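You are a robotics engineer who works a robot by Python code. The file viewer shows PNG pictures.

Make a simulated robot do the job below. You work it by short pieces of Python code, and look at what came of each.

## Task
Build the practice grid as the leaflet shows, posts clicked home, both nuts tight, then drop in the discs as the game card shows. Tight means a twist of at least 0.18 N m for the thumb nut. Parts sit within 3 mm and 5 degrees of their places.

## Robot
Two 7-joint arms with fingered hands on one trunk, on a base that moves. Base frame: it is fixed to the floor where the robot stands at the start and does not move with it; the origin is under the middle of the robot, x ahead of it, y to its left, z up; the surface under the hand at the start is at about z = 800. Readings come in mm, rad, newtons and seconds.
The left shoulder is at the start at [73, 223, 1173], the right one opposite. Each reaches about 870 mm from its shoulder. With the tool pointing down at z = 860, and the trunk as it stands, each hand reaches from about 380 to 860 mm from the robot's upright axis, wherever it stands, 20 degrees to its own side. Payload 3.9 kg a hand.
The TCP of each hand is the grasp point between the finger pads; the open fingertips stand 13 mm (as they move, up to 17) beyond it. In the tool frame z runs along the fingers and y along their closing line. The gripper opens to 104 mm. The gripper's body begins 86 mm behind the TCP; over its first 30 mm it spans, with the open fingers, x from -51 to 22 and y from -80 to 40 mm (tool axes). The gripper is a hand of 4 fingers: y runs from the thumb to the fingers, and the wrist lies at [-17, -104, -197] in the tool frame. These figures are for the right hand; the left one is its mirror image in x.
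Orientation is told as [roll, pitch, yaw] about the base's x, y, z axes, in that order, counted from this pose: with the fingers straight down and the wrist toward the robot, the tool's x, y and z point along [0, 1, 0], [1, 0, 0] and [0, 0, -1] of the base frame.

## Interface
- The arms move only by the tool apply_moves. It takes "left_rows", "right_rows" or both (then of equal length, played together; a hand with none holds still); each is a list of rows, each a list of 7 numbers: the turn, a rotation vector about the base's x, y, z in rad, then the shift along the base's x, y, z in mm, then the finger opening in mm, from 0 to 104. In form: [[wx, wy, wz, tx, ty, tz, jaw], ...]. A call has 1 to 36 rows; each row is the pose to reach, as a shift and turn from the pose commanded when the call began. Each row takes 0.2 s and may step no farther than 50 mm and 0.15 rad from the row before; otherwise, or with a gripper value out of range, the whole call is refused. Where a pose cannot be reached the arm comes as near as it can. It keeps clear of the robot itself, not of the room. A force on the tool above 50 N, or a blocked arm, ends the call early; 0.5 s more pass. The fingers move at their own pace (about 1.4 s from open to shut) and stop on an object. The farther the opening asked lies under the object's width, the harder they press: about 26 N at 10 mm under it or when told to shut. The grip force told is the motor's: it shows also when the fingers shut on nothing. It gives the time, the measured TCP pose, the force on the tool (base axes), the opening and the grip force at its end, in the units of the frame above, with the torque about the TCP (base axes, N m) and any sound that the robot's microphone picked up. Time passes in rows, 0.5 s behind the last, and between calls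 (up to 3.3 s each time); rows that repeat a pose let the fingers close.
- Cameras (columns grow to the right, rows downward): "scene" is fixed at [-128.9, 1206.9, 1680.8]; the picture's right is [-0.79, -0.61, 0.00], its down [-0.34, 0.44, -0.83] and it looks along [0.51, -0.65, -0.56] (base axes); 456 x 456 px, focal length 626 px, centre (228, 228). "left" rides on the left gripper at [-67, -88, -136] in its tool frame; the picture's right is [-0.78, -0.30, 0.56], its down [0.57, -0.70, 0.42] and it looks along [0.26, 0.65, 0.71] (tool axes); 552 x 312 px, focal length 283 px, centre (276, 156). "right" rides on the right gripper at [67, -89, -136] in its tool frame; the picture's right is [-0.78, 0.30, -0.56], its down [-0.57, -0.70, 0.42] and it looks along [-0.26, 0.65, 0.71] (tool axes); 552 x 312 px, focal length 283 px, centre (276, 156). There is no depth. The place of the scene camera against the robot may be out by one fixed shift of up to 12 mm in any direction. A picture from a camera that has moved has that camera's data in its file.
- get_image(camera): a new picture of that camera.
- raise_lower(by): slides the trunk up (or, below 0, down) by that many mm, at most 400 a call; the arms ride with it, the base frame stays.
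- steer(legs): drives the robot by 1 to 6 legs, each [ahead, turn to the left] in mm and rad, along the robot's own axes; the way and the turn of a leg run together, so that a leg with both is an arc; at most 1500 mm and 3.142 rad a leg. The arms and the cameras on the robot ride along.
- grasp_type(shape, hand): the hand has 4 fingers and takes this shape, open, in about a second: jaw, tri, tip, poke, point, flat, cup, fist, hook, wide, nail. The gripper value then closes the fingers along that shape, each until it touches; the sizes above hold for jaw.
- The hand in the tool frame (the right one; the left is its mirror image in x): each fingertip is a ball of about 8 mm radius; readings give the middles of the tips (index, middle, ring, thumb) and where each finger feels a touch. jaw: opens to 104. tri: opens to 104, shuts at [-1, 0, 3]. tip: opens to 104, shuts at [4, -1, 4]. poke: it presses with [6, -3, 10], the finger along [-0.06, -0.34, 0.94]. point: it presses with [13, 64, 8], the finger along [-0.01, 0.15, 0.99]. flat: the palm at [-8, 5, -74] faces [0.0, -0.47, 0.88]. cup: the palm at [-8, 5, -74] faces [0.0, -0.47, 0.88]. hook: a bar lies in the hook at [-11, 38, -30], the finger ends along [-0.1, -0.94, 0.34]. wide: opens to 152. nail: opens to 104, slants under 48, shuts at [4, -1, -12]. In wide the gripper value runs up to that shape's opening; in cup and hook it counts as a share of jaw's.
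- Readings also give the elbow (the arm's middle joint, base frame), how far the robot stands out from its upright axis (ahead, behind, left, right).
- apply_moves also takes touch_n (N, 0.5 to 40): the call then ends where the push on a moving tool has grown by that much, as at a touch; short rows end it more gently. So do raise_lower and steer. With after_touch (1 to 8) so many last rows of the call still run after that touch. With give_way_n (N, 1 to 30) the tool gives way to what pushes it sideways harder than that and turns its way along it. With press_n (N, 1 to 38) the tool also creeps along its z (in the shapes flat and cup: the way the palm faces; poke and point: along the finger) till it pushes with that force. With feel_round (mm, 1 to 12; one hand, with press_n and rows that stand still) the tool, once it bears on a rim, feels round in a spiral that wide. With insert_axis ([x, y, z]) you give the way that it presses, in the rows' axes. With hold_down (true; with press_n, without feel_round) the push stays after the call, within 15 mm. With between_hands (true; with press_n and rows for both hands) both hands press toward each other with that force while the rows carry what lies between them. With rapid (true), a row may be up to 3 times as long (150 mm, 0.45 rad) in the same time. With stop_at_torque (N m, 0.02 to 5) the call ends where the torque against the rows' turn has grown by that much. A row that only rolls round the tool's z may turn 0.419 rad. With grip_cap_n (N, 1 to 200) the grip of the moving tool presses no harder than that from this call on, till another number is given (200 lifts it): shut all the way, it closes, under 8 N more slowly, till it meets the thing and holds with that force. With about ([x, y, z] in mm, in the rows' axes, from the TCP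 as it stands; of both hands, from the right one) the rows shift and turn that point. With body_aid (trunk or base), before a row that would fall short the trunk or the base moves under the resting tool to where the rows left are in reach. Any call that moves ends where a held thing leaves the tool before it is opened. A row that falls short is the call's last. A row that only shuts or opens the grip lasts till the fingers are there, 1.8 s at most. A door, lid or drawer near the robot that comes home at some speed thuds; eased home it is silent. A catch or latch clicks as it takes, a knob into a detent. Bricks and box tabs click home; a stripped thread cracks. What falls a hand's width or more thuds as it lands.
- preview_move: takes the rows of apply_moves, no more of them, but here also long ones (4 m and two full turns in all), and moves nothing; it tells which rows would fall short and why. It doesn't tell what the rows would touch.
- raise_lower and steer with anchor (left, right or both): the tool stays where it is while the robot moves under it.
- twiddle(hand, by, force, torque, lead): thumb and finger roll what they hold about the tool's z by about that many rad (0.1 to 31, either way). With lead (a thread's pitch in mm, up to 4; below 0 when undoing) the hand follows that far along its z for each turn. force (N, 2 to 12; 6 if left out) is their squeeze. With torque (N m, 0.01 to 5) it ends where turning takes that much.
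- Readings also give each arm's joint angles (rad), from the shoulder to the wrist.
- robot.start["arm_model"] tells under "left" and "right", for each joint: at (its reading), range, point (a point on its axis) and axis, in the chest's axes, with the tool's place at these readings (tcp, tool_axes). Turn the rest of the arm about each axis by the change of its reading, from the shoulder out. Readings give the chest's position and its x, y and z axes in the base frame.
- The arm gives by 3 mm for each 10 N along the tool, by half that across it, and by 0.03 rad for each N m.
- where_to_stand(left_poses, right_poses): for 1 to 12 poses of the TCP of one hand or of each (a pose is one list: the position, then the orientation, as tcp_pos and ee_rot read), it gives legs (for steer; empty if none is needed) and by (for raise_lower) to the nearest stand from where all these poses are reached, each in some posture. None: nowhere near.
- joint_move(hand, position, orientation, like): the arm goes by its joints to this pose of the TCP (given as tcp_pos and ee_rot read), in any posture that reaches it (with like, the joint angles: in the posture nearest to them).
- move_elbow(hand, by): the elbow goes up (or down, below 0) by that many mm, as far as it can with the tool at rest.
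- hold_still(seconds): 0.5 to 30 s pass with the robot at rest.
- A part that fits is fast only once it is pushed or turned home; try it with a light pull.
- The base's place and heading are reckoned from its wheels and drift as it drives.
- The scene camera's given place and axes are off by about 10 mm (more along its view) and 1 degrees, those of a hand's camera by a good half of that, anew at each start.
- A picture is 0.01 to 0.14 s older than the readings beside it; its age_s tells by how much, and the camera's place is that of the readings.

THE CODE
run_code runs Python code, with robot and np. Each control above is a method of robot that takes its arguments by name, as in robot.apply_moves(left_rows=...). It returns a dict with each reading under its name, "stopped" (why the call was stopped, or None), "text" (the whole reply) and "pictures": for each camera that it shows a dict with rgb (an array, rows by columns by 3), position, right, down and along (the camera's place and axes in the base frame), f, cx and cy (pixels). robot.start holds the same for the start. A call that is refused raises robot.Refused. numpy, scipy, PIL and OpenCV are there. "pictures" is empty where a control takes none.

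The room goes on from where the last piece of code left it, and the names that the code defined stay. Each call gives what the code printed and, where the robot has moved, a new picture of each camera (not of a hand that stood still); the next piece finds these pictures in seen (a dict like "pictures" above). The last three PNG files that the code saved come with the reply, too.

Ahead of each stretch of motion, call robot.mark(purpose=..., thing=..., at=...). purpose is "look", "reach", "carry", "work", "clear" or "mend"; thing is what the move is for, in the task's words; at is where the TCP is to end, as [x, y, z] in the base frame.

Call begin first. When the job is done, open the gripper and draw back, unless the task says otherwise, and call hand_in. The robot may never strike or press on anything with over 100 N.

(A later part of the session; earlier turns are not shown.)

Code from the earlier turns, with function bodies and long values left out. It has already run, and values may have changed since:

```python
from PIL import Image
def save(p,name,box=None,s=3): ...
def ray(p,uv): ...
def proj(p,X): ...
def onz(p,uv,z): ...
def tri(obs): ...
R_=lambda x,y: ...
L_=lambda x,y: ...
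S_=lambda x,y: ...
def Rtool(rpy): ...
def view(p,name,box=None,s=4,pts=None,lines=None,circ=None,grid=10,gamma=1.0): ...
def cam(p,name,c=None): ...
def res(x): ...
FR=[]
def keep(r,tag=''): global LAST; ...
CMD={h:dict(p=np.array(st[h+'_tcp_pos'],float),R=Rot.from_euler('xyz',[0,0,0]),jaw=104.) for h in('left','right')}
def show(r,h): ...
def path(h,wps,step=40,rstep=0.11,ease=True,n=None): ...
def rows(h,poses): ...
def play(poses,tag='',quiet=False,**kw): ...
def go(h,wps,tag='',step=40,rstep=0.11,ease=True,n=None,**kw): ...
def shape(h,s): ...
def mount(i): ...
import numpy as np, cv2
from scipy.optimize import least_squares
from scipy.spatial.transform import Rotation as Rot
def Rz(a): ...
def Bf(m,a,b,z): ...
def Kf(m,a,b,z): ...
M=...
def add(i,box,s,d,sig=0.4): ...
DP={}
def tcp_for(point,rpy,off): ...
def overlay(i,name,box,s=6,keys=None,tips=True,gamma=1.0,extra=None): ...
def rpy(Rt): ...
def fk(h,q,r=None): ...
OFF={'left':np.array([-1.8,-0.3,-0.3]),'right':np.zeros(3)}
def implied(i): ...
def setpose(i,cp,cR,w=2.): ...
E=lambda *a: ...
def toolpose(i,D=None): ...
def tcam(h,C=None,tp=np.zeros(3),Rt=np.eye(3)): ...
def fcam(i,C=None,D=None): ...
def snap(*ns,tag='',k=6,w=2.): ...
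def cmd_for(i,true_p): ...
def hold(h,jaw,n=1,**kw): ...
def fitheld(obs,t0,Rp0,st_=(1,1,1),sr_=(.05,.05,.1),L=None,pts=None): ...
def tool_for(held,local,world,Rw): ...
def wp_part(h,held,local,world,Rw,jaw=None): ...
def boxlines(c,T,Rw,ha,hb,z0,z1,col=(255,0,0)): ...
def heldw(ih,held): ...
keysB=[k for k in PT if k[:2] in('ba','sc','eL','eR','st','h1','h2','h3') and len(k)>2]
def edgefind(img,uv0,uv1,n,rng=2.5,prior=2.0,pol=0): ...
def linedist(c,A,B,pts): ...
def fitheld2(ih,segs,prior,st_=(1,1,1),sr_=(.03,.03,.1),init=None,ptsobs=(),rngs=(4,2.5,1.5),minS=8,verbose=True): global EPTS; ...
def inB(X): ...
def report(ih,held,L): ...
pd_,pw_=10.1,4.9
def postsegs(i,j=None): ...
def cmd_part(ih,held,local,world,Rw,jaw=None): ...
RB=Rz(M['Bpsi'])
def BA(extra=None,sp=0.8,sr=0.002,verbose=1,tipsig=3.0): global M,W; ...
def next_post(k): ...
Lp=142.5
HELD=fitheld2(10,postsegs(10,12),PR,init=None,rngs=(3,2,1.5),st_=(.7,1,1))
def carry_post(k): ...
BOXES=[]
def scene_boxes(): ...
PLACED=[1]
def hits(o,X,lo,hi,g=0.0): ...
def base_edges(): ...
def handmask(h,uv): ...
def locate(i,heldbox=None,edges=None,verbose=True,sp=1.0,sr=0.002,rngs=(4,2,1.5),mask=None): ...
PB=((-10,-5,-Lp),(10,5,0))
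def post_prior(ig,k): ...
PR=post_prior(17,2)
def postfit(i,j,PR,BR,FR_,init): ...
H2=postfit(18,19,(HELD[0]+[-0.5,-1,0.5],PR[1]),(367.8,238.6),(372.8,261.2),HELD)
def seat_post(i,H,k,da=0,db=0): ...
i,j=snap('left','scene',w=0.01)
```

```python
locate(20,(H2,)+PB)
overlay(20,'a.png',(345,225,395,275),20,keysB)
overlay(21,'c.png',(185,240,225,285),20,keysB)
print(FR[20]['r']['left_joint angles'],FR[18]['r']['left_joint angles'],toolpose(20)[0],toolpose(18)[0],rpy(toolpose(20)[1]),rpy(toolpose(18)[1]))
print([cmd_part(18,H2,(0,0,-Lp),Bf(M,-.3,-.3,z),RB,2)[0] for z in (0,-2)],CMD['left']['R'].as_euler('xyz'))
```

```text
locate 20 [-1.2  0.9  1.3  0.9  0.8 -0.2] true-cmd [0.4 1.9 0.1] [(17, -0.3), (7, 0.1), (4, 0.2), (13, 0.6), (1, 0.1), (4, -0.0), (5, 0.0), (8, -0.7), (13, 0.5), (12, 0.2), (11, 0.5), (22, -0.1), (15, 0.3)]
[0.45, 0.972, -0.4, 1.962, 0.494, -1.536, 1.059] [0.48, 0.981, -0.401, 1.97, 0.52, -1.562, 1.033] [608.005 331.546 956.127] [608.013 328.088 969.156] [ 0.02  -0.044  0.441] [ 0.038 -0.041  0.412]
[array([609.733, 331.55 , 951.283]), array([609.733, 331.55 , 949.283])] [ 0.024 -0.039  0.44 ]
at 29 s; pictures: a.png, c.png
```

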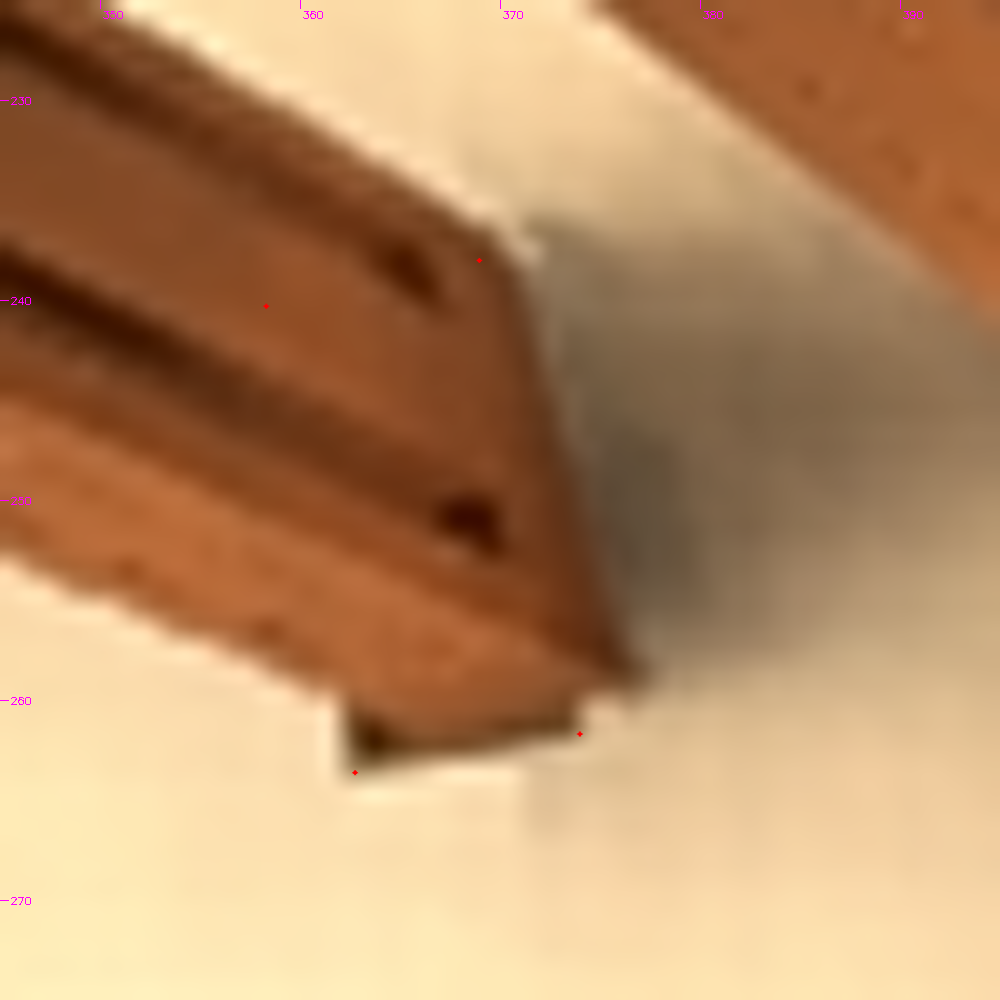

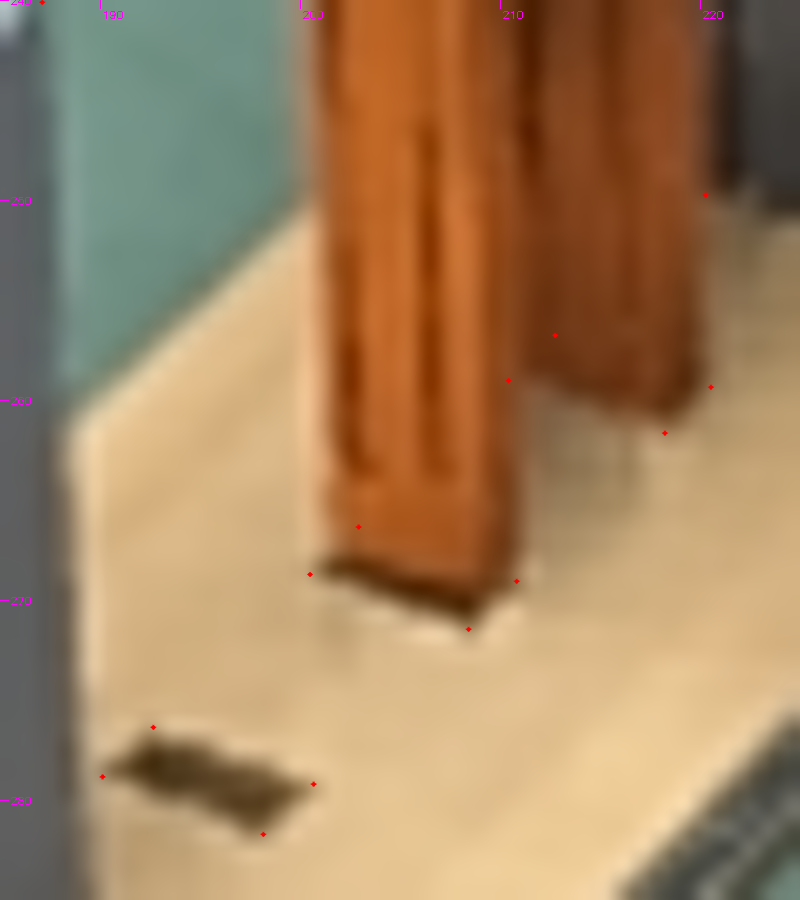

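```python
Lp=143.5
H3=postfit(20,21,(H2[0]+[0,0,0.7],H2[1]),(370.8,237.6),(377.0,259.3),H2);report(20,H3,Lp)
print(inB(onz(fcam(20),(370.8,237.6),M['Bz']+.5)),inB(onz(fcam(20),(377,259.3),M['Bz']+.5)))
print(inB(onz(fcam(20),(373.9,261.5),M['Bz'])),inB(onz(fcam(20),(362.5,263.7),M['Bz'])))
report(18,postfit(18,19,(H2[0]+[0,0,0.7],H2[1]),(367.8,238.6),(372.8,261.2),H2),Lp)
```

```text
held [-0.435 -0.558  0.893] [-1.147 -0.395  3.585] edge res [(20, 12, 0.09), (20, 10, -0.2), (20, 8, 0.06), (20, 3, 0.02), (20, 2, -0.04), (21, 10, -0.37), (21, 10, -0.2)]
top in B [ -1.6     0.063 144.821] foot in B [ 0.191 -3.284  1.371] tilt deg (about a,b,z) [-1.358 -0.674  3.512]
[10.486 -7.147  0.5  ] [-9.188 -8.472  0.5  ]
[-10.447  -5.183   0.   ] [-10.644   5.497   0.   ]
held [-0.258 -0.289  1.03 ] [ 0.189 -0.166 -0.077] edge res [(18, 12, 0.09), (18, 10, -0.18), (18, 8, 0.19), (18, 3, -0.05), (18, 2, -0.08), (19, 10, -0.35), (19, 10, 0.02)]
top in B [ -1.902  -3.244 157.933] foot in B [-1.855 -0.99  14.451] tilt deg (about a,b,z) [ 0.9   -0.005 -1.719]
at 29 s; pictures: none, as the robot has not moved
```

```python
import re
def play(poses,tag='',quiet=False,**kw):
    n=max(len(v) for v in poses.values())
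    poses={h:v+[v[-1]]*(n-len(v)) for h,v in poses.items()}
    r=robot.apply_moves(**{h+'_rows':rows(h,v) for h,v in poses.items()},**kw)
    for h,v in poses.items():
        rd=np.array(r[h+'_tcp_pos'],float)-OFF[h]
        if r['stopped']:
            mm=re.search(r'row (\d+)',r['stopped']);k=int(mm.group(1))-1 if mm else len(v)-1
            allp=[(CMD[h]['p'],CMD[h]['R'],CMD[h]['jaw'])]+v;best=None
            for q in range(max(0,k-3),k+1):
                a,b=allp[q][0],allp[q+1][0];d=b-a;f=np.clip((rd-a)@d/max(d@d,1e-9),0,1);e=np.linalg.norm(a+f*d-rd)
                if best is None or e<best[0]: best=(e,a+f*d,Rot.from_rotvec(f*(allp[q+1][1]*allp[q][1].inv()).as_rotvec())*allp[q][1])
            CMD[h]=dict(p=best[1] if best[0]<4 else rd,R=best[2],jaw=v[k][2])
        elif 'press_n' in kw or 'give_way_n' in kw: CMD[h]=dict(p=rd,R=v[-1][1],jaw=v[-1][2])
        else: CMD[h]=dict(p=v[-1][0],R=v[-1][1],jaw=v[-1][2])
    keep(r,tag)
    if not quiet:
        for h in poses: show(r,h); print('cmd',CMD[h]['p'])
    return r
CMD['left']['p']=np.array([609.73,331.55,956.0]);FR[20]['cmd']=(CMD['left']['p'].copy(),CMD['left']['R'])
RB=Rz(M['Bpsi']);Rw=RB@Rz(0.025)
c=CMD['left']
w=[(c['p']+[0,0,3],c['R'],2)]+[cmd_part(20,H3,(0,0,-Lp),Bf(M,-0.2,0,z),Rw,2) for z in (4.5,4,2,0,-2,-4)]
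print([(a,b.as_euler('xyz')) for a,b,_ in w])
robot.mark(purpose='mend',thing='second post',at=w[-1][0].tolist())
r=play({'left':w},touch_n=3)
i,j=snap('left','scene',w=1)
overlay(i,'a.png',(345,225,395,275),20,keysB)
```

```text
[(array([609.73, 331.55, 959.  ]), array([ 0.024, -0.039,  0.44 ])), (array([611.118, 331.889, 959.263]), array([ 0.05 , -0.034,  0.402])), (array([611.118, 331.889, 958.763]), array([ 0.05 , -0.034,  0.402])), (array([611.118, 331.889, 956.763]), array([ 0.05 , -0.034,  0.402])), (array([611.118, 331.889, 954.763]), array([ 0.05 , -0.034,  0.402])), (array([611.118, 331.889, 952.763]), array([ 0.05 , -0.034,  0.402])), (array([611.118, 331.889, 950.763]), array([ 0.05 , -0.034,  0.402]))]
{'t': 31.0, 'stopped': "stopped in row 7 (left hand): the force on the tool changed by as much as was asked; the commanded pose now lies on the row's line, as far along as the tool got", 'left_tcp_pos': [609.7, 330.6, 955.2], 'left_ee_rot': [0.047, -0.036, 0.401], 'left_force': [-0.3, 0.1, 0.9], 'left_torque': [-0.01, -0.01, 0.0], 'left_opening': 12.7, 'left_gripper_force': 25.7, 'left_fingertips': [[-8.0, 12.8, 3.9], [10.8, -2.5, -56.9], [30.3, -5.2, -63.9], [-0.6, -16.2, 2.4]], 'left_touch': [[-6.2, 9.4, 3.4], None, None, [-1.0, -11.1, 2.9]], 'left_elbow': [208.3, 441.4, 1036.7]}
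left joints allow a turn about the tool's z of: [3.84, -1.92] | stopped in row 7 (left hand): the force on the tool changed by as much as was asked; the commanded pose now lies on the row's line, as far along as the tool got
cmd [611.118 331.889 955.5  ]
frames {'left': 22, 'scene': 23}
at 31 s; pictures: scene, a.png
```

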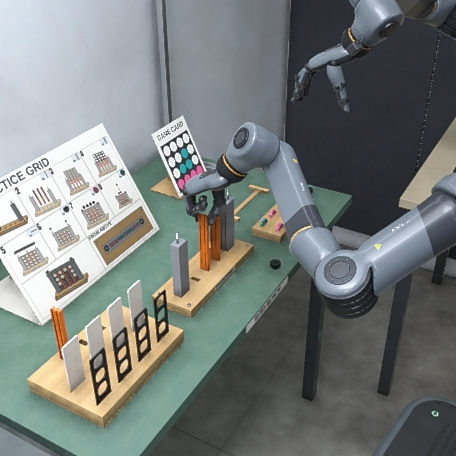

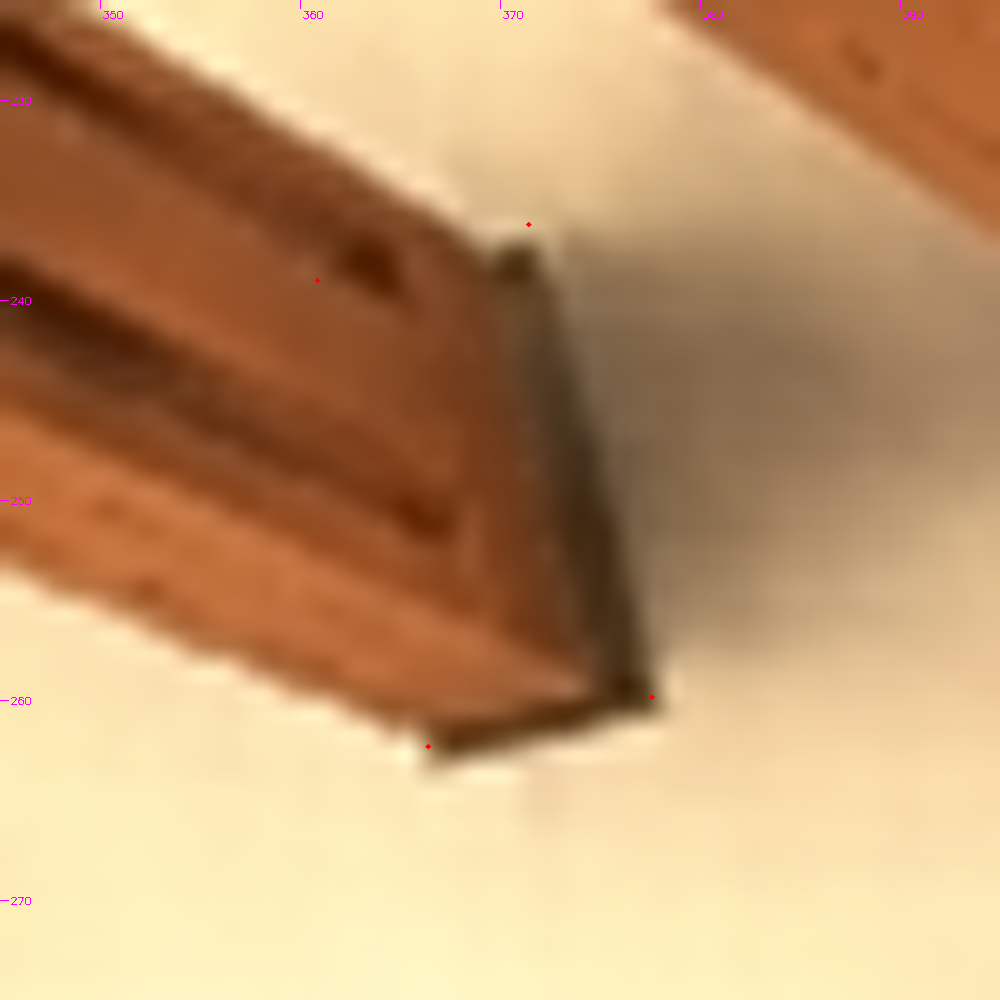

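```python
c=CMD['left'];bB=RB[:,1];aB=RB[:,0]
r=play({'left':[(c['p']+[0,0,3.5],c['R'],2),(c['p']+[0,0,3.5]-1.5*bB-0.3*aB,c['R'],2)]})
i,j=snap('left','scene')
locate(i,(H3,)+PB)
overlay(i,'a.png',(345,225,395,275),20,keysB)
```

```text
{'t': 31.6, 'stopped': None, 'left_tcp_pos': [610.2, 329.7, 959.5], 'left_ee_rot': [0.047, -0.037, 0.403], 'left_force': [0.7, 0.2, -0.1], 'left_torque': [-0.01, -0.01, 0.01], 'left_opening': 12.7, 'left_gripper_force': 26.2, 'left_fingertips': [[-8.0, 12.8, 3.9], [10.8, -2.5, -56.9], [30.3, -5.2, -63.9], [-0.6, -16.2, 2.4]], 'left_touch': [[-6.7, 8.9, 3.9], None, None, [-0.3, -10.4, 3.8]], 'left_elbow': [209.4, 445.9, 1040.6]}
left joints allow a turn about the tool's z of: [3.84, -1.92]
cmd [611.023 330.362 959.   ]
frames {'left': 24, 'scene': 25}
locate 24 [-0.9  0.1  1.3  0.4  1.   0.1] true-cmd [-1.1  1.1  0.3] [(17, -0.3), (8, 0.2), (5, -0.0), (17, 0.6), (1, 0.1), (4, -0.0), (5, -0.0), (8, -0.7), (13, 0.4), (12, 0.1), (11, 0.5), (21, -0.2), (15, 0.3)]
at 32 s; pictures: scene, left, a.png
```

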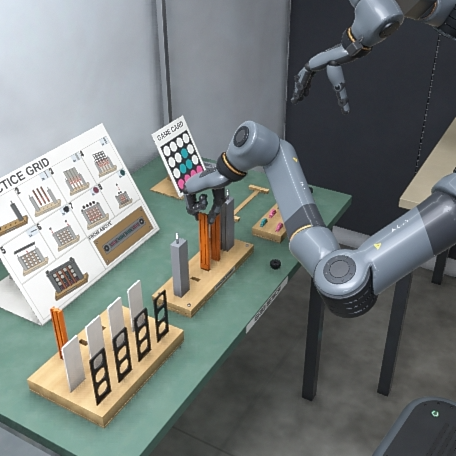

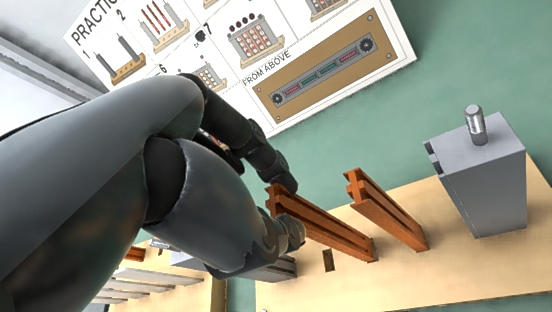

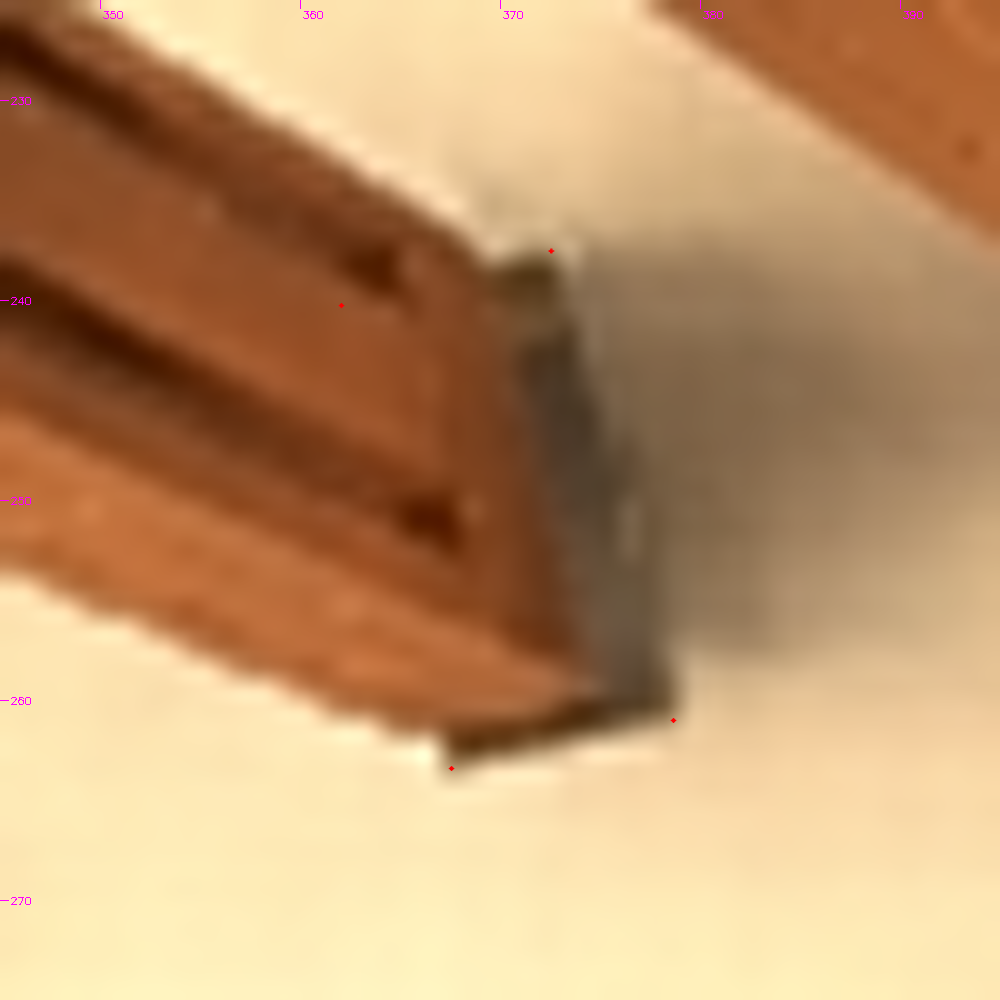

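```python
locate(22,(H3,)+PB)
for q,z,uv in((22,0,[(368.8,237.4),(374.7,259.3)]),(24,3.5,[(368.9,237.4),(374.9,259.3)])):
    print(q,inB(toolpose(q)[0]),[inB(onz(fcam(q),u,M['Bz']+z)) for u in uv])
print([inB(onz(fcam(22),u,M['Bz'])) for u in((371.7,236.8),(378.2,260.7),(366.3,263.3))])
print([inB(onz(fcam(24),u,M['Bz'])) for u in((372.6,237.5),(379.0,261),(367.3,263.8))])
print([(q,inB(toolpose(q)[0]),inB(FR[q]['cmd'][0])) for q in (10,13,18,20,22,24)])
```

```text
locate 22 [-1.2  0.2  2.   0.7  0.2  0.5] true-cmd [-1.   0.1  0.6] [(17, -0.3), (6, 0.2), (5, 0.2), (16, 0.5), (1, 0.1), (4, -0.1), (5, -0.1), (9, -0.7), (13, 0.4), (13, 0.2), (11, 0.4), (22, -0.1), (15, 0.3)]
22 [  1.745   4.266 133.972] [array([11.021, -2.394,  0.   ]), array([-8.855, -2.719,  0.   ])]
24 [  1.445   3.763 137.15 ] [array([10.541, -3.004,  3.5  ]), array([-9.322, -3.413,  3.5  ])]
[array([10.881, -5.191,  0.   ]), array([-10.622,  -5.467,   0.   ]), array([-10.632,   5.677,   0.   ])]
[array([10.649, -5.267,  0.   ]), array([-10.666,  -5.518,   0.   ]), array([-10.887,   5.587,   0.   ])]
[(10, array([  1.135, -38.144, 145.318]), array([  1.578, -39.535, 147.103])), (13, array([ -1.394, -41.475, 128.36 ]), array([  0.091, -42.053, 127.552])), (18, array([ -0.912,   0.693, 147.019]), array([ -0.025,   1.321, 144.294])), (20, array([ -0.454,   4.12 , 133.99 ]), array([  1.255,   3.892, 133.863])), (22, array([  1.745,   4.266, 133.972]), array([  2.677,   4.041, 133.363])), (24, array([  1.445,   3.763, 137.15 ]), array([  2.377,   2.541, 136.863]))]
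at 32 s; pictures: none, as the robot has not moved
```

```python
c=CMD['left'];p0=c['p']-1.3*bB-0.5*aB
r=play({'left':[(p0+[0,0,-z],c['R'],2) for z in (0,1.5,3,5,7,9,11)]},touch_n=3)
i,j=snap('left','scene',w=1)
overlay(i,'a.png',(345,225,395,275),20,keysB)
```

```text
{'t': 33.3, 'stopped': "stopped in row 6 (left hand): the force on the tool changed by as much as was asked; the commanded pose now lies on the row's line, as far along as the tool got", 'left_tcp_pos': [608.8, 327.5, 955.8], 'left_ee_rot': [0.047, -0.037, 0.403], 'left_force': [-0.5, -0.7, 0.2], 'left_torque': [0.0, -0.02, -0.02], 'left_opening': 12.7, 'left_gripper_force': 26.1, 'left_fingertips': [[-8.0, 12.8, 3.9], [10.8, -2.5, -56.9], [30.3, -5.2, -63.9], [-0.6, -16.2, 2.4]], 'left_touch': [[-7.0, 8.9, 4.4], None, None, [-1.3, -10.9, 3.2]], 'left_elbow': [208.4, 443.1, 1038.9]}
left joints allow a turn about the tool's z of: [3.84, -1.92] | stopped in row 6 (left hand): the force on the tool changed by as much as was asked; the commanded pose now lies on the row's line, as far along as the tool got
cmd [610.702 329.007 956.1  ]
frames {'left': 26, 'scene': 27}
at 33 s; pictures: scene, left, a.png
```

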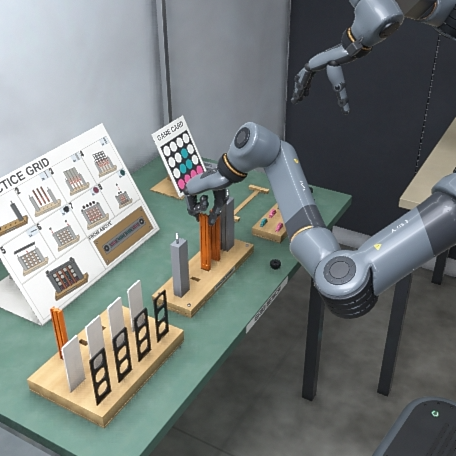

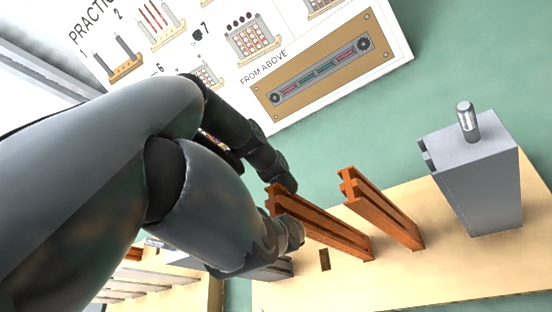

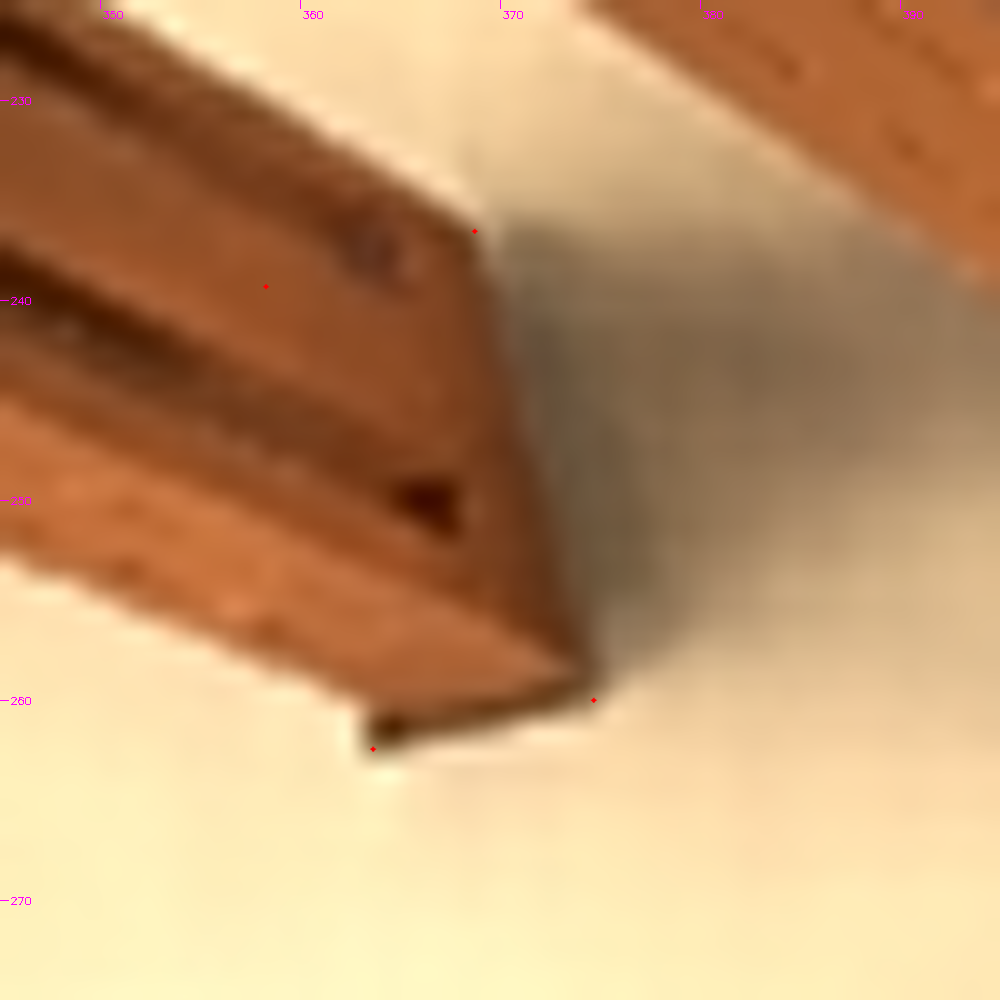

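```python
locate(26,(H3,)+PB)
print([inB(onz(fcam(26),u,M['Bz'])) for u in((368.9,236.6),(374.8,258.6),(374.8,260.0),(363.2,262.8))],inB(toolpose(26)[0]))
c=CMD['left'];p0=c['p']+0.6*bB-1.3*aB
r=play({'left':[(p0+[0,0,2.5],c['R'],2)]+[(p0+[0,0,-z],c['R'],2) for z in (-2,-1,0,1,2.5,4.5,6.5,8.5)]},touch_n=3)
i,j=snap('left','scene',w=1)
overlay(i,'a.png',(345,225,395,275),20,keysB)
```

```text
locate 26 [-1.5  0.4  1.3  0.3  0.3 -0.5] true-cmd [-1.2  0.2 -0.2] [(14, -0.3), (12, 0.1), (5, 0.2), (18, 0.6), (1, 0.0), (4, -0.1), (5, 0.0), (8, -0.6), (13, 0.4), (12, 0.2), (10, 0.4), (22, -0.2), (15, 0.3)]
[array([10.69 , -5.402,  0.   ]), array([-9.302, -5.697,  0.   ]), array([-10.449,  -5.385,   0.   ]), array([-10.657,   5.666,   0.   ])] [  0.731   1.596 133.757]
{'t': 35.3, 'stopped': "stopped in row 7 (left hand): the force on the tool changed by as much as was asked; the commanded pose now lies on the row's line, as far along as the tool got", 'left_tcp_pos': [607.1, 329.0, 955.9], 'left_ee_rot': [0.047, -0.037, 0.403], 'left_force': [0.1, 0.5, -0.5], 'left_torque': [0.01, -0.01, -0.02], 'left_opening': 12.7, 'left_gripper_force': 26.2, 'left_fingertips': [[-8.0, 12.8, 3.9], [10.8, -2.5, -56.9], [30.3, -5.2, -63.9], [-0.6, -16.2, 2.4]], 'left_touch': [[-7.4, 9.1, 3.6], None, None, [-0.8, -11.0, 3.0]], 'left_elbow': [208.1, 446.2, 1036.9]}
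left joints allow a turn about the tool's z of: [3.84, -1.92] | stopped in row 7 (left hand): the force on the tool changed by as much as was asked; the commanded pose now lies on the row's line, as far along as the tool got
cmd [609.333 329.426 956.2  ]
frames {'left': 28, 'scene': 29}
at 35 s; pictures: scene, a.png
```

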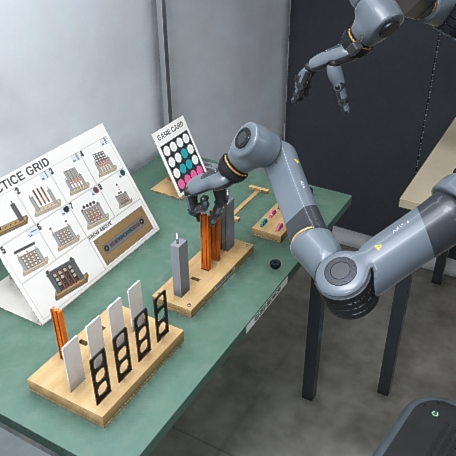

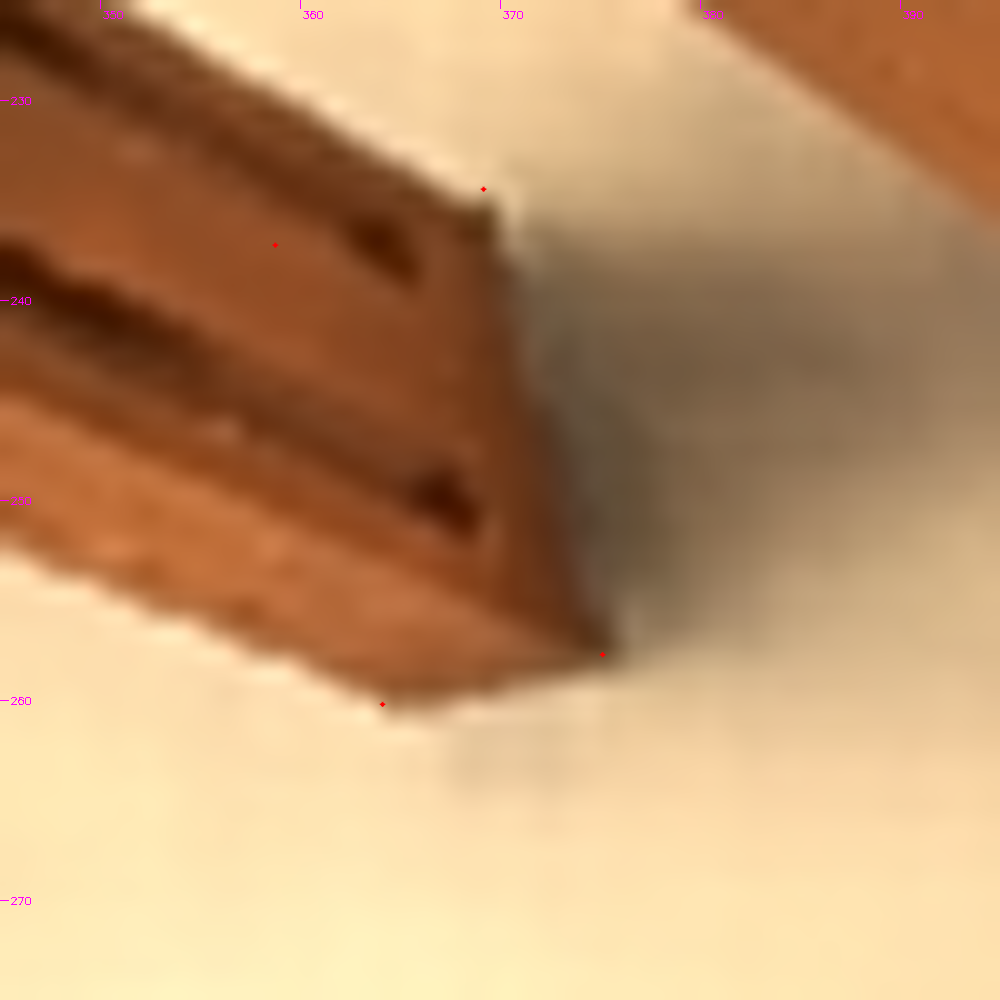

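```python
c=CMD['left'];p0=c['p']
robot.mark(purpose='work',thing='second post',at=(p0+[0,0,-15]).tolist())
r=play({'left':[(p0+[0,0,-z],c['R'],2) for z in (1.5,3,4.5,6,7.5,9,10.5)]},touch_n=7)
i,j=snap('left','scene',w=.1)
overlay(i,'a.png',(345,225,395,275),20,keysB)
```

```text
{'t': 36.9, 'stopped': "stopped in row 6 (left hand): the force on the tool changed by as much as was asked; the commanded pose now lies on the row's line, as far along as the tool got", 'left_tcp_pos': [608.5, 328.3, 955.7], 'left_ee_rot': [0.047, -0.037, 0.403], 'left_force': [-0.5, 0.6, 1.8], 'left_torque': [-0.03, 0.05, -0.02], 'left_opening': 12.9, 'left_gripper_force': 25.9, 'left_fingertips': [[-8.0, 12.8, 3.9], [10.8, -2.5, -56.9], [30.3, -5.2, -63.9], [1.1, -16.5, 2.9]], 'left_touch': [[-7.2, 9.5, 4.6], None, None, [-0.7, -11.7, 3.7]], 'left_elbow': [210.6, 443.7, 1038.1]}
left joints allow a turn about the tool's z of: [3.84, -1.92] | stopped in row 6 (left hand): the force on the tool changed by as much as was asked; the commanded pose now lies on the row's line, as far along as the tool got
cmd [609.333 329.426 953.2  ]
frames {'left': 30, 'scene': 31}
at 37 s; pictures: scene, a.png
```

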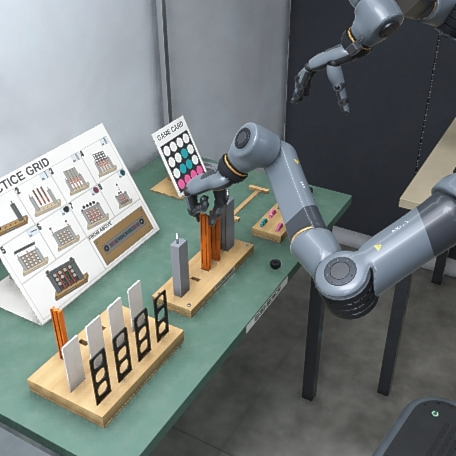

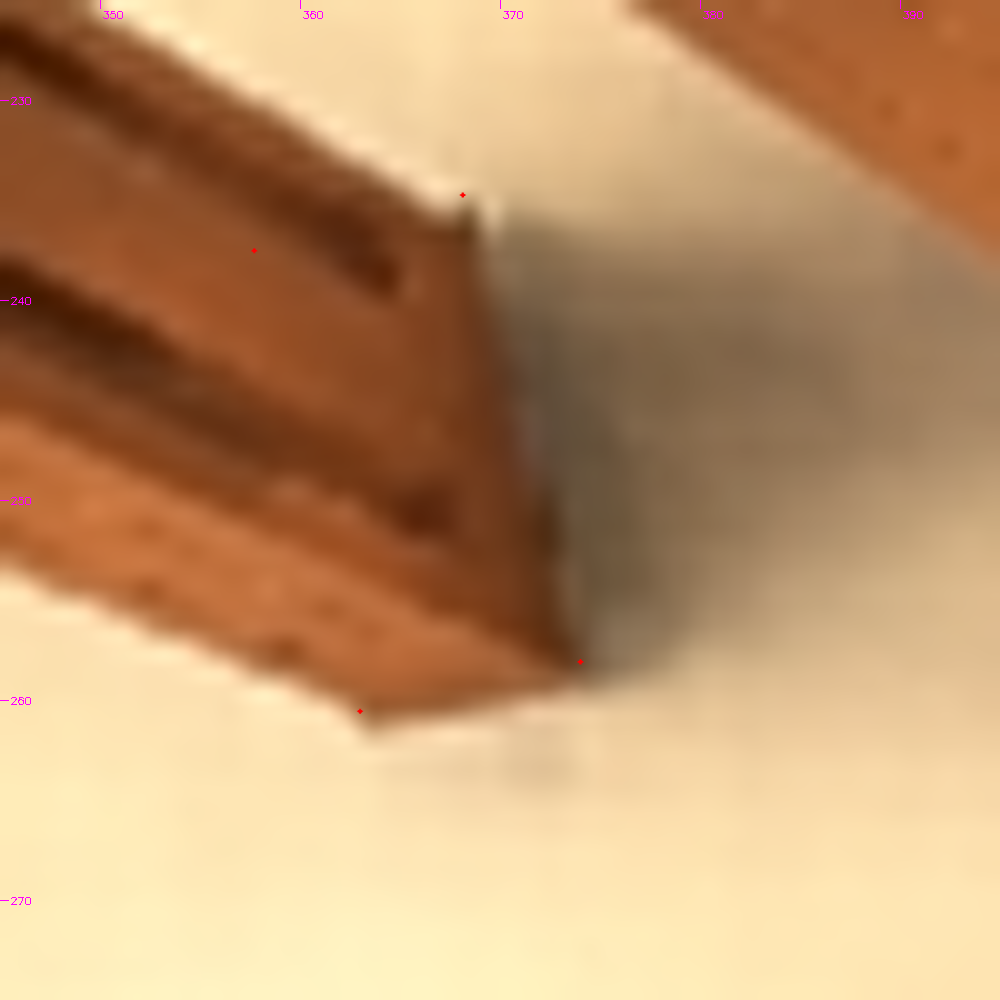

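```python
def rect(i,A,n=None,box=None,s=30,z=0,gamma=0.8):
    """rectified top view of plane z in B around A=(a,b); up=+a, left=+b"""
    c=fcam(i);ha,hb=box
    aa=A[0]+ha-(np.arange(int(2*ha*s))+.5)/s;bb=A[1]+hb-(np.arange(int(2*hb*s))+.5)/s
    G=np.stack(np.broadcast_arrays(aa[:,None],bb[None,:],z),-1)@Rz(M['Bpsi']).T+[M['Bx'],M['By'],M['Bz']]
    uv=proj(c,G)-.5
    im=cv2.remap(FR[i]['p']['rgb'],uv[...,0].astype(np.float32),uv[...,1].astype(np.float32),cv2.INTER_CUBIC)
    im=(255*(im/255.)**gamma).astype(np.uint8)
    return im,(lambda a,b:(int((A[1]+hb-b)*s),int((A[0]+ha-a)*s)))
def holeview(fs,name):
    ims=[]
    for i,k,z in fs:
        b=(k-2)*M['p'];im,T=rect(i,(0,b),box=(15,9),s=22,z=z)
        cv2.rectangle(im,T(10.6,b+5.3),T(-10.6,b-5.3),(0,0,255),1);cv2.putText(im,str(i),(5,20),0,.7,(255,255,255),2);ims.append(im)
    Image.fromarray(np.hstack(ims)).save(name)
PLACED=[];locate(13,(HELD,)+PB);PLACED=[1]
for q in (28,30): locate(q,(H3,)+PB)
holeview([(13,1,0),(26,2,0),(28,2,0),(30,2,0)],'a.png')
holeview([(30,3,0),(22,2,0),(20,2,0),(30,1,0)],'b.png')
```

```text
locate 13 [0.8 0.1 0.1 0.1 0.5 0.9] true-cmd [-1.6  0.3  1.2] [(11, -0.4), (15, -0.0), (4, 0.0), (14, 0.4), (1, 0.2), (4, 0.1), (5, -0.1), (2, -0.6), (17, 0.3), (10, 0.2), (11, 0.4), (13, -0.3), (12, 0.3), (14, 0.2)]
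locate 28 [-1.4 -0.   1.3  0.3  0.6 -0.3] true-cmd [-1.7  0.6  0.1] [(15, -0.4), (12, 0.2), (5, 0.2), (14, 0.6), (1, 0.1), (4, -0.1), (5, 0.0), (8, -0.7), (12, 0.4), (12, 0.2), (9, 0.4), (23, -0.2), (15, 0.3)]
locate 30 [-0.8  0.8  1.2  0.8  0.4  0.1] true-cmd [-1.  -0.1  2.3] [(15, -0.3), (13, 0.1), (4, 0.1), (13, 0.6), (1, 0.0), (4, -0.1), (5, 0.0), (8, -0.7), (12, 0.4), (12, 0.2), (10, 0.4), (23, -0.3), (15, 0.3)]
at 37 s; pictures: a.png, b.png
```

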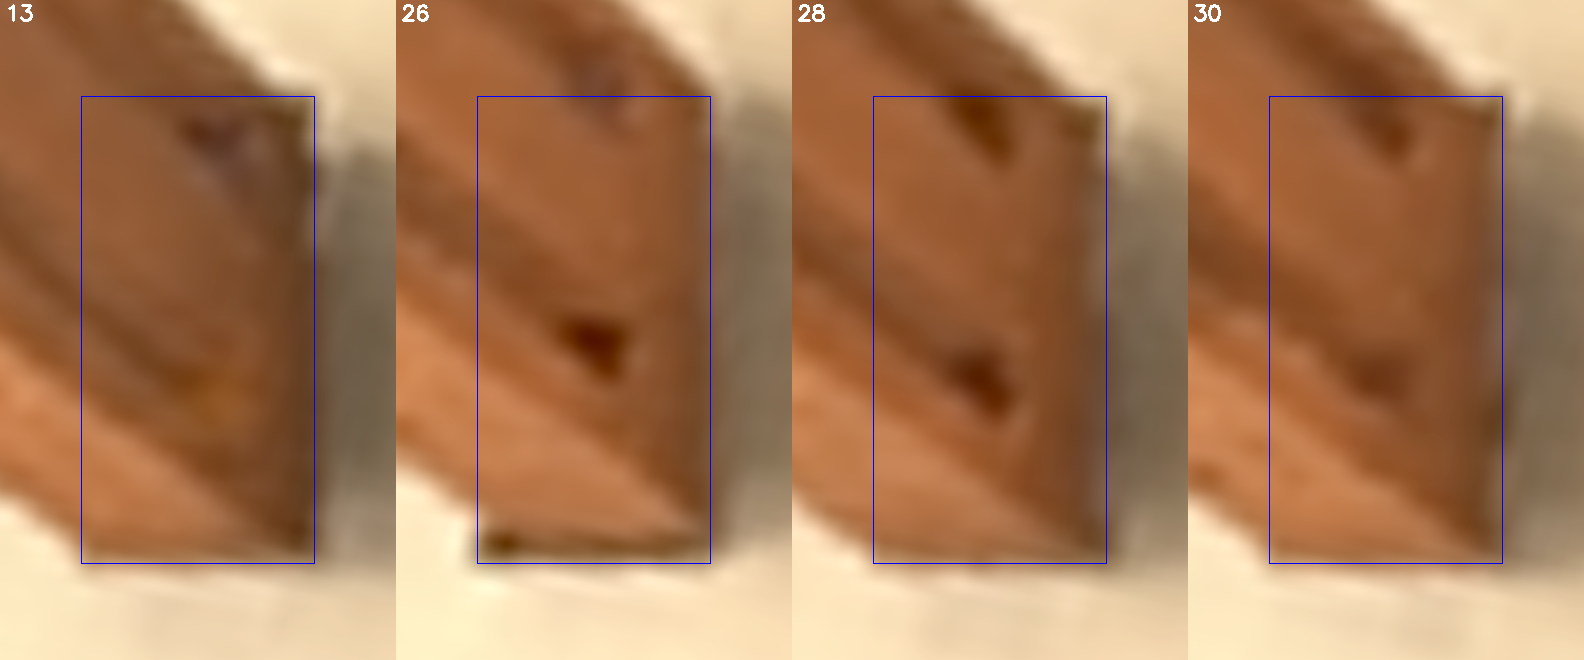

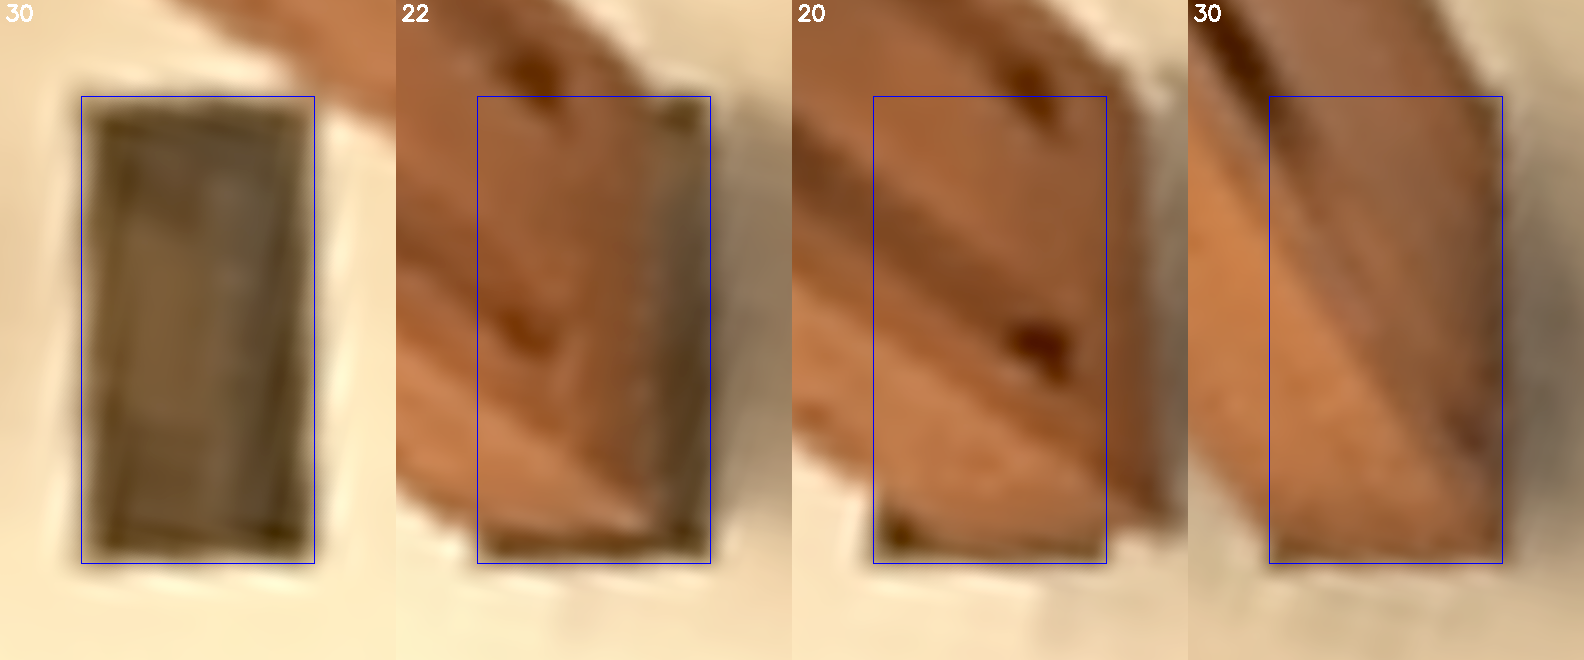

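```python
c=CMD['left'];p0=c['p']
seq=[(0,0),(0.3,0.3),(0.6,0.5),(0.9,0.3),(1.1,-0.2),(1.3,-0.3),(1.5,0.3),(1.6,0.7),(1.6,0.3),(1.5,0)]
r=play({'left':[(p0+a*aB+b*bB,c['R'],2) for a,b in seq]},press_n=1)
i,j=snap('left','scene',w=.1);locate(i,(H3,)+PB);print(inB(toolpose(i)[0]),inB(toolpose(30)[0]))
holeview([(13,1,0),(26,2,0),(30,2,0),(i,2,0)],'a.png')
```

```text
{'t': 39.1, 'stopped': None, 'left_tcp_pos': [608.9, 328.8, 956.3], 'left_ee_rot': [0.047, -0.037, 0.403], 'left_force': [-0.1, -0.4, 1.1], 'left_torque': [-0.03, 0.0, 0.02], 'left_opening': 13.4, 'left_gripper_force': 26.0, 'left_fingertips': [[-8.0, 12.8, 3.9], [10.8, -2.5, -56.9], [30.3, -5.2, -63.9], [-0.1, -16.2, 3.0]], 'left_touch': [[-6.8, 9.0, 4.3], None, None, [-0.8, -10.8, 2.3]], 'left_elbow': [208.4, 443.2, 1038.9]}
left joints allow a turn about the tool's z of: [3.84, -1.92]
cmd [610.4 329.  956.6]
frames {'left': 32, 'scene': 33}
locate 32 [-1.2  1.2  1.   0.3  0.2 -0.2] true-cmd [-1.8  1.6 -0.5] [(17, -0.2), (10, 0.1), (4, 0.2), (13, 0.6), (1, 0.0), (4, -0.1), (5, 0.0), (8, -0.6), (13, 0.5), (12, 0.2), (10, 0.5), (22, -0.3), (15, 0.2)]
[  0.003   3.141 134.011] [ -0.435   1.91  133.41 ]
at 39 s; pictures: scene, a.png
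```

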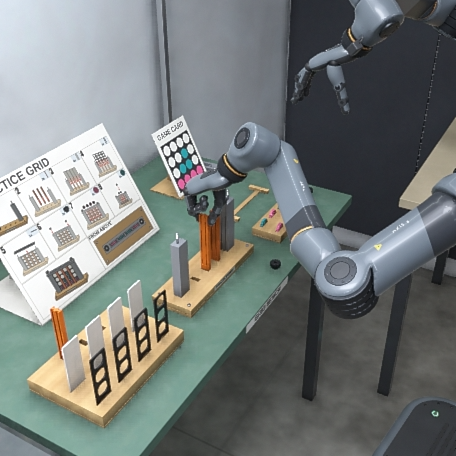

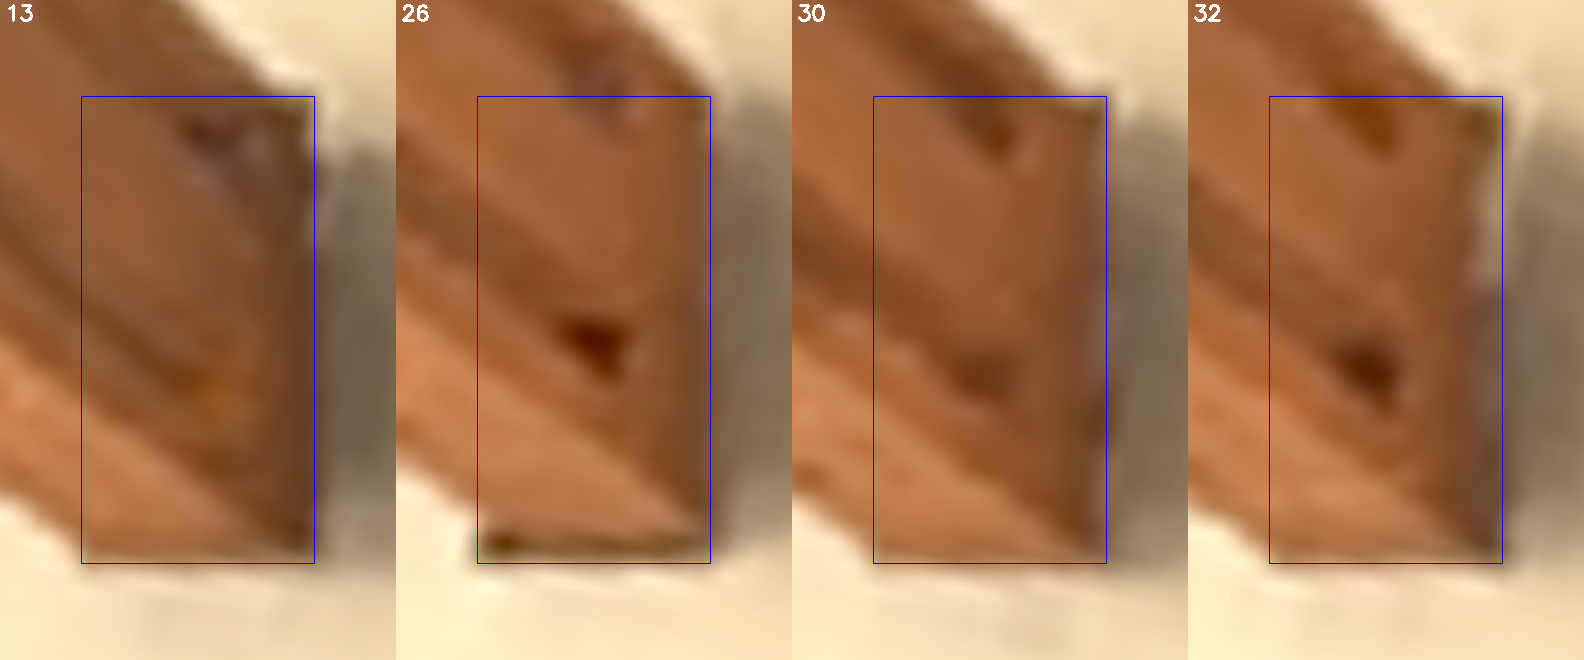

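```python
c=CMD['left'];p0=c['p']
r=play({'left':[(p0+[0,0,2.5]-0.3*bB,c['R'],2),(p0+[0,0,1.5]-0.3*bB,c['R'],2)]})
i,j=snap('left','scene',w=.1);locate(i,(H3,)+PB);print(inB(toolpose(i)[0]),inB(toolpose(30)[0]))
z=inB(toolpose(i)[0])[2]-133.8
holeview([(13,1,0),(26,2,0),(32,2,0),(i,2,z)],'a.png')
```

```text
{'t': 39.7, 'stopped': None, 'left_tcp_pos': [608.5, 329.2, 955.7], 'left_ee_rot': [0.047, -0.037, 0.402], 'left_force': [0.1, 0.0, -0.2], 'left_torque': [-0.02, 0.03, 0.01], 'left_opening': 13.4, 'left_gripper_force': 25.8, 'left_fingertips': [[-8.0, 12.8, 3.9], [10.8, -2.5, -56.9], [30.3, -5.2, -63.9], [-0.1, -16.2, 3.0]], 'left_touch': [[-7.1, 8.8, 3.6], None, None, [-1.7, -11.0, 2.6]], 'left_elbow': [208.4, 443.2, 1038.9]}
left joints allow a turn about the tool's z of: [3.84, -1.92]
cmd [610.44  328.703 958.1  ]
frames {'left': 34, 'scene': 35}
locate 34 [-2.5  1.1  1.3  0.3  0.2  0. ] true-cmd [-2.   1.4 -1.4] [(16, -0.3), (12, 0.2), (4, 0.2), (13, 0.6), (1, 0.1), (4, -0.1), (5, -0.0), (8, -0.7), (12, 0.5), (12, 0.2), (11, 0.4), (22, -0.2), (15, 0.3)]
[ -0.194   2.59  134.577] [ -0.435   1.91  133.41 ]
at 40 s; pictures: scene, a.png
```

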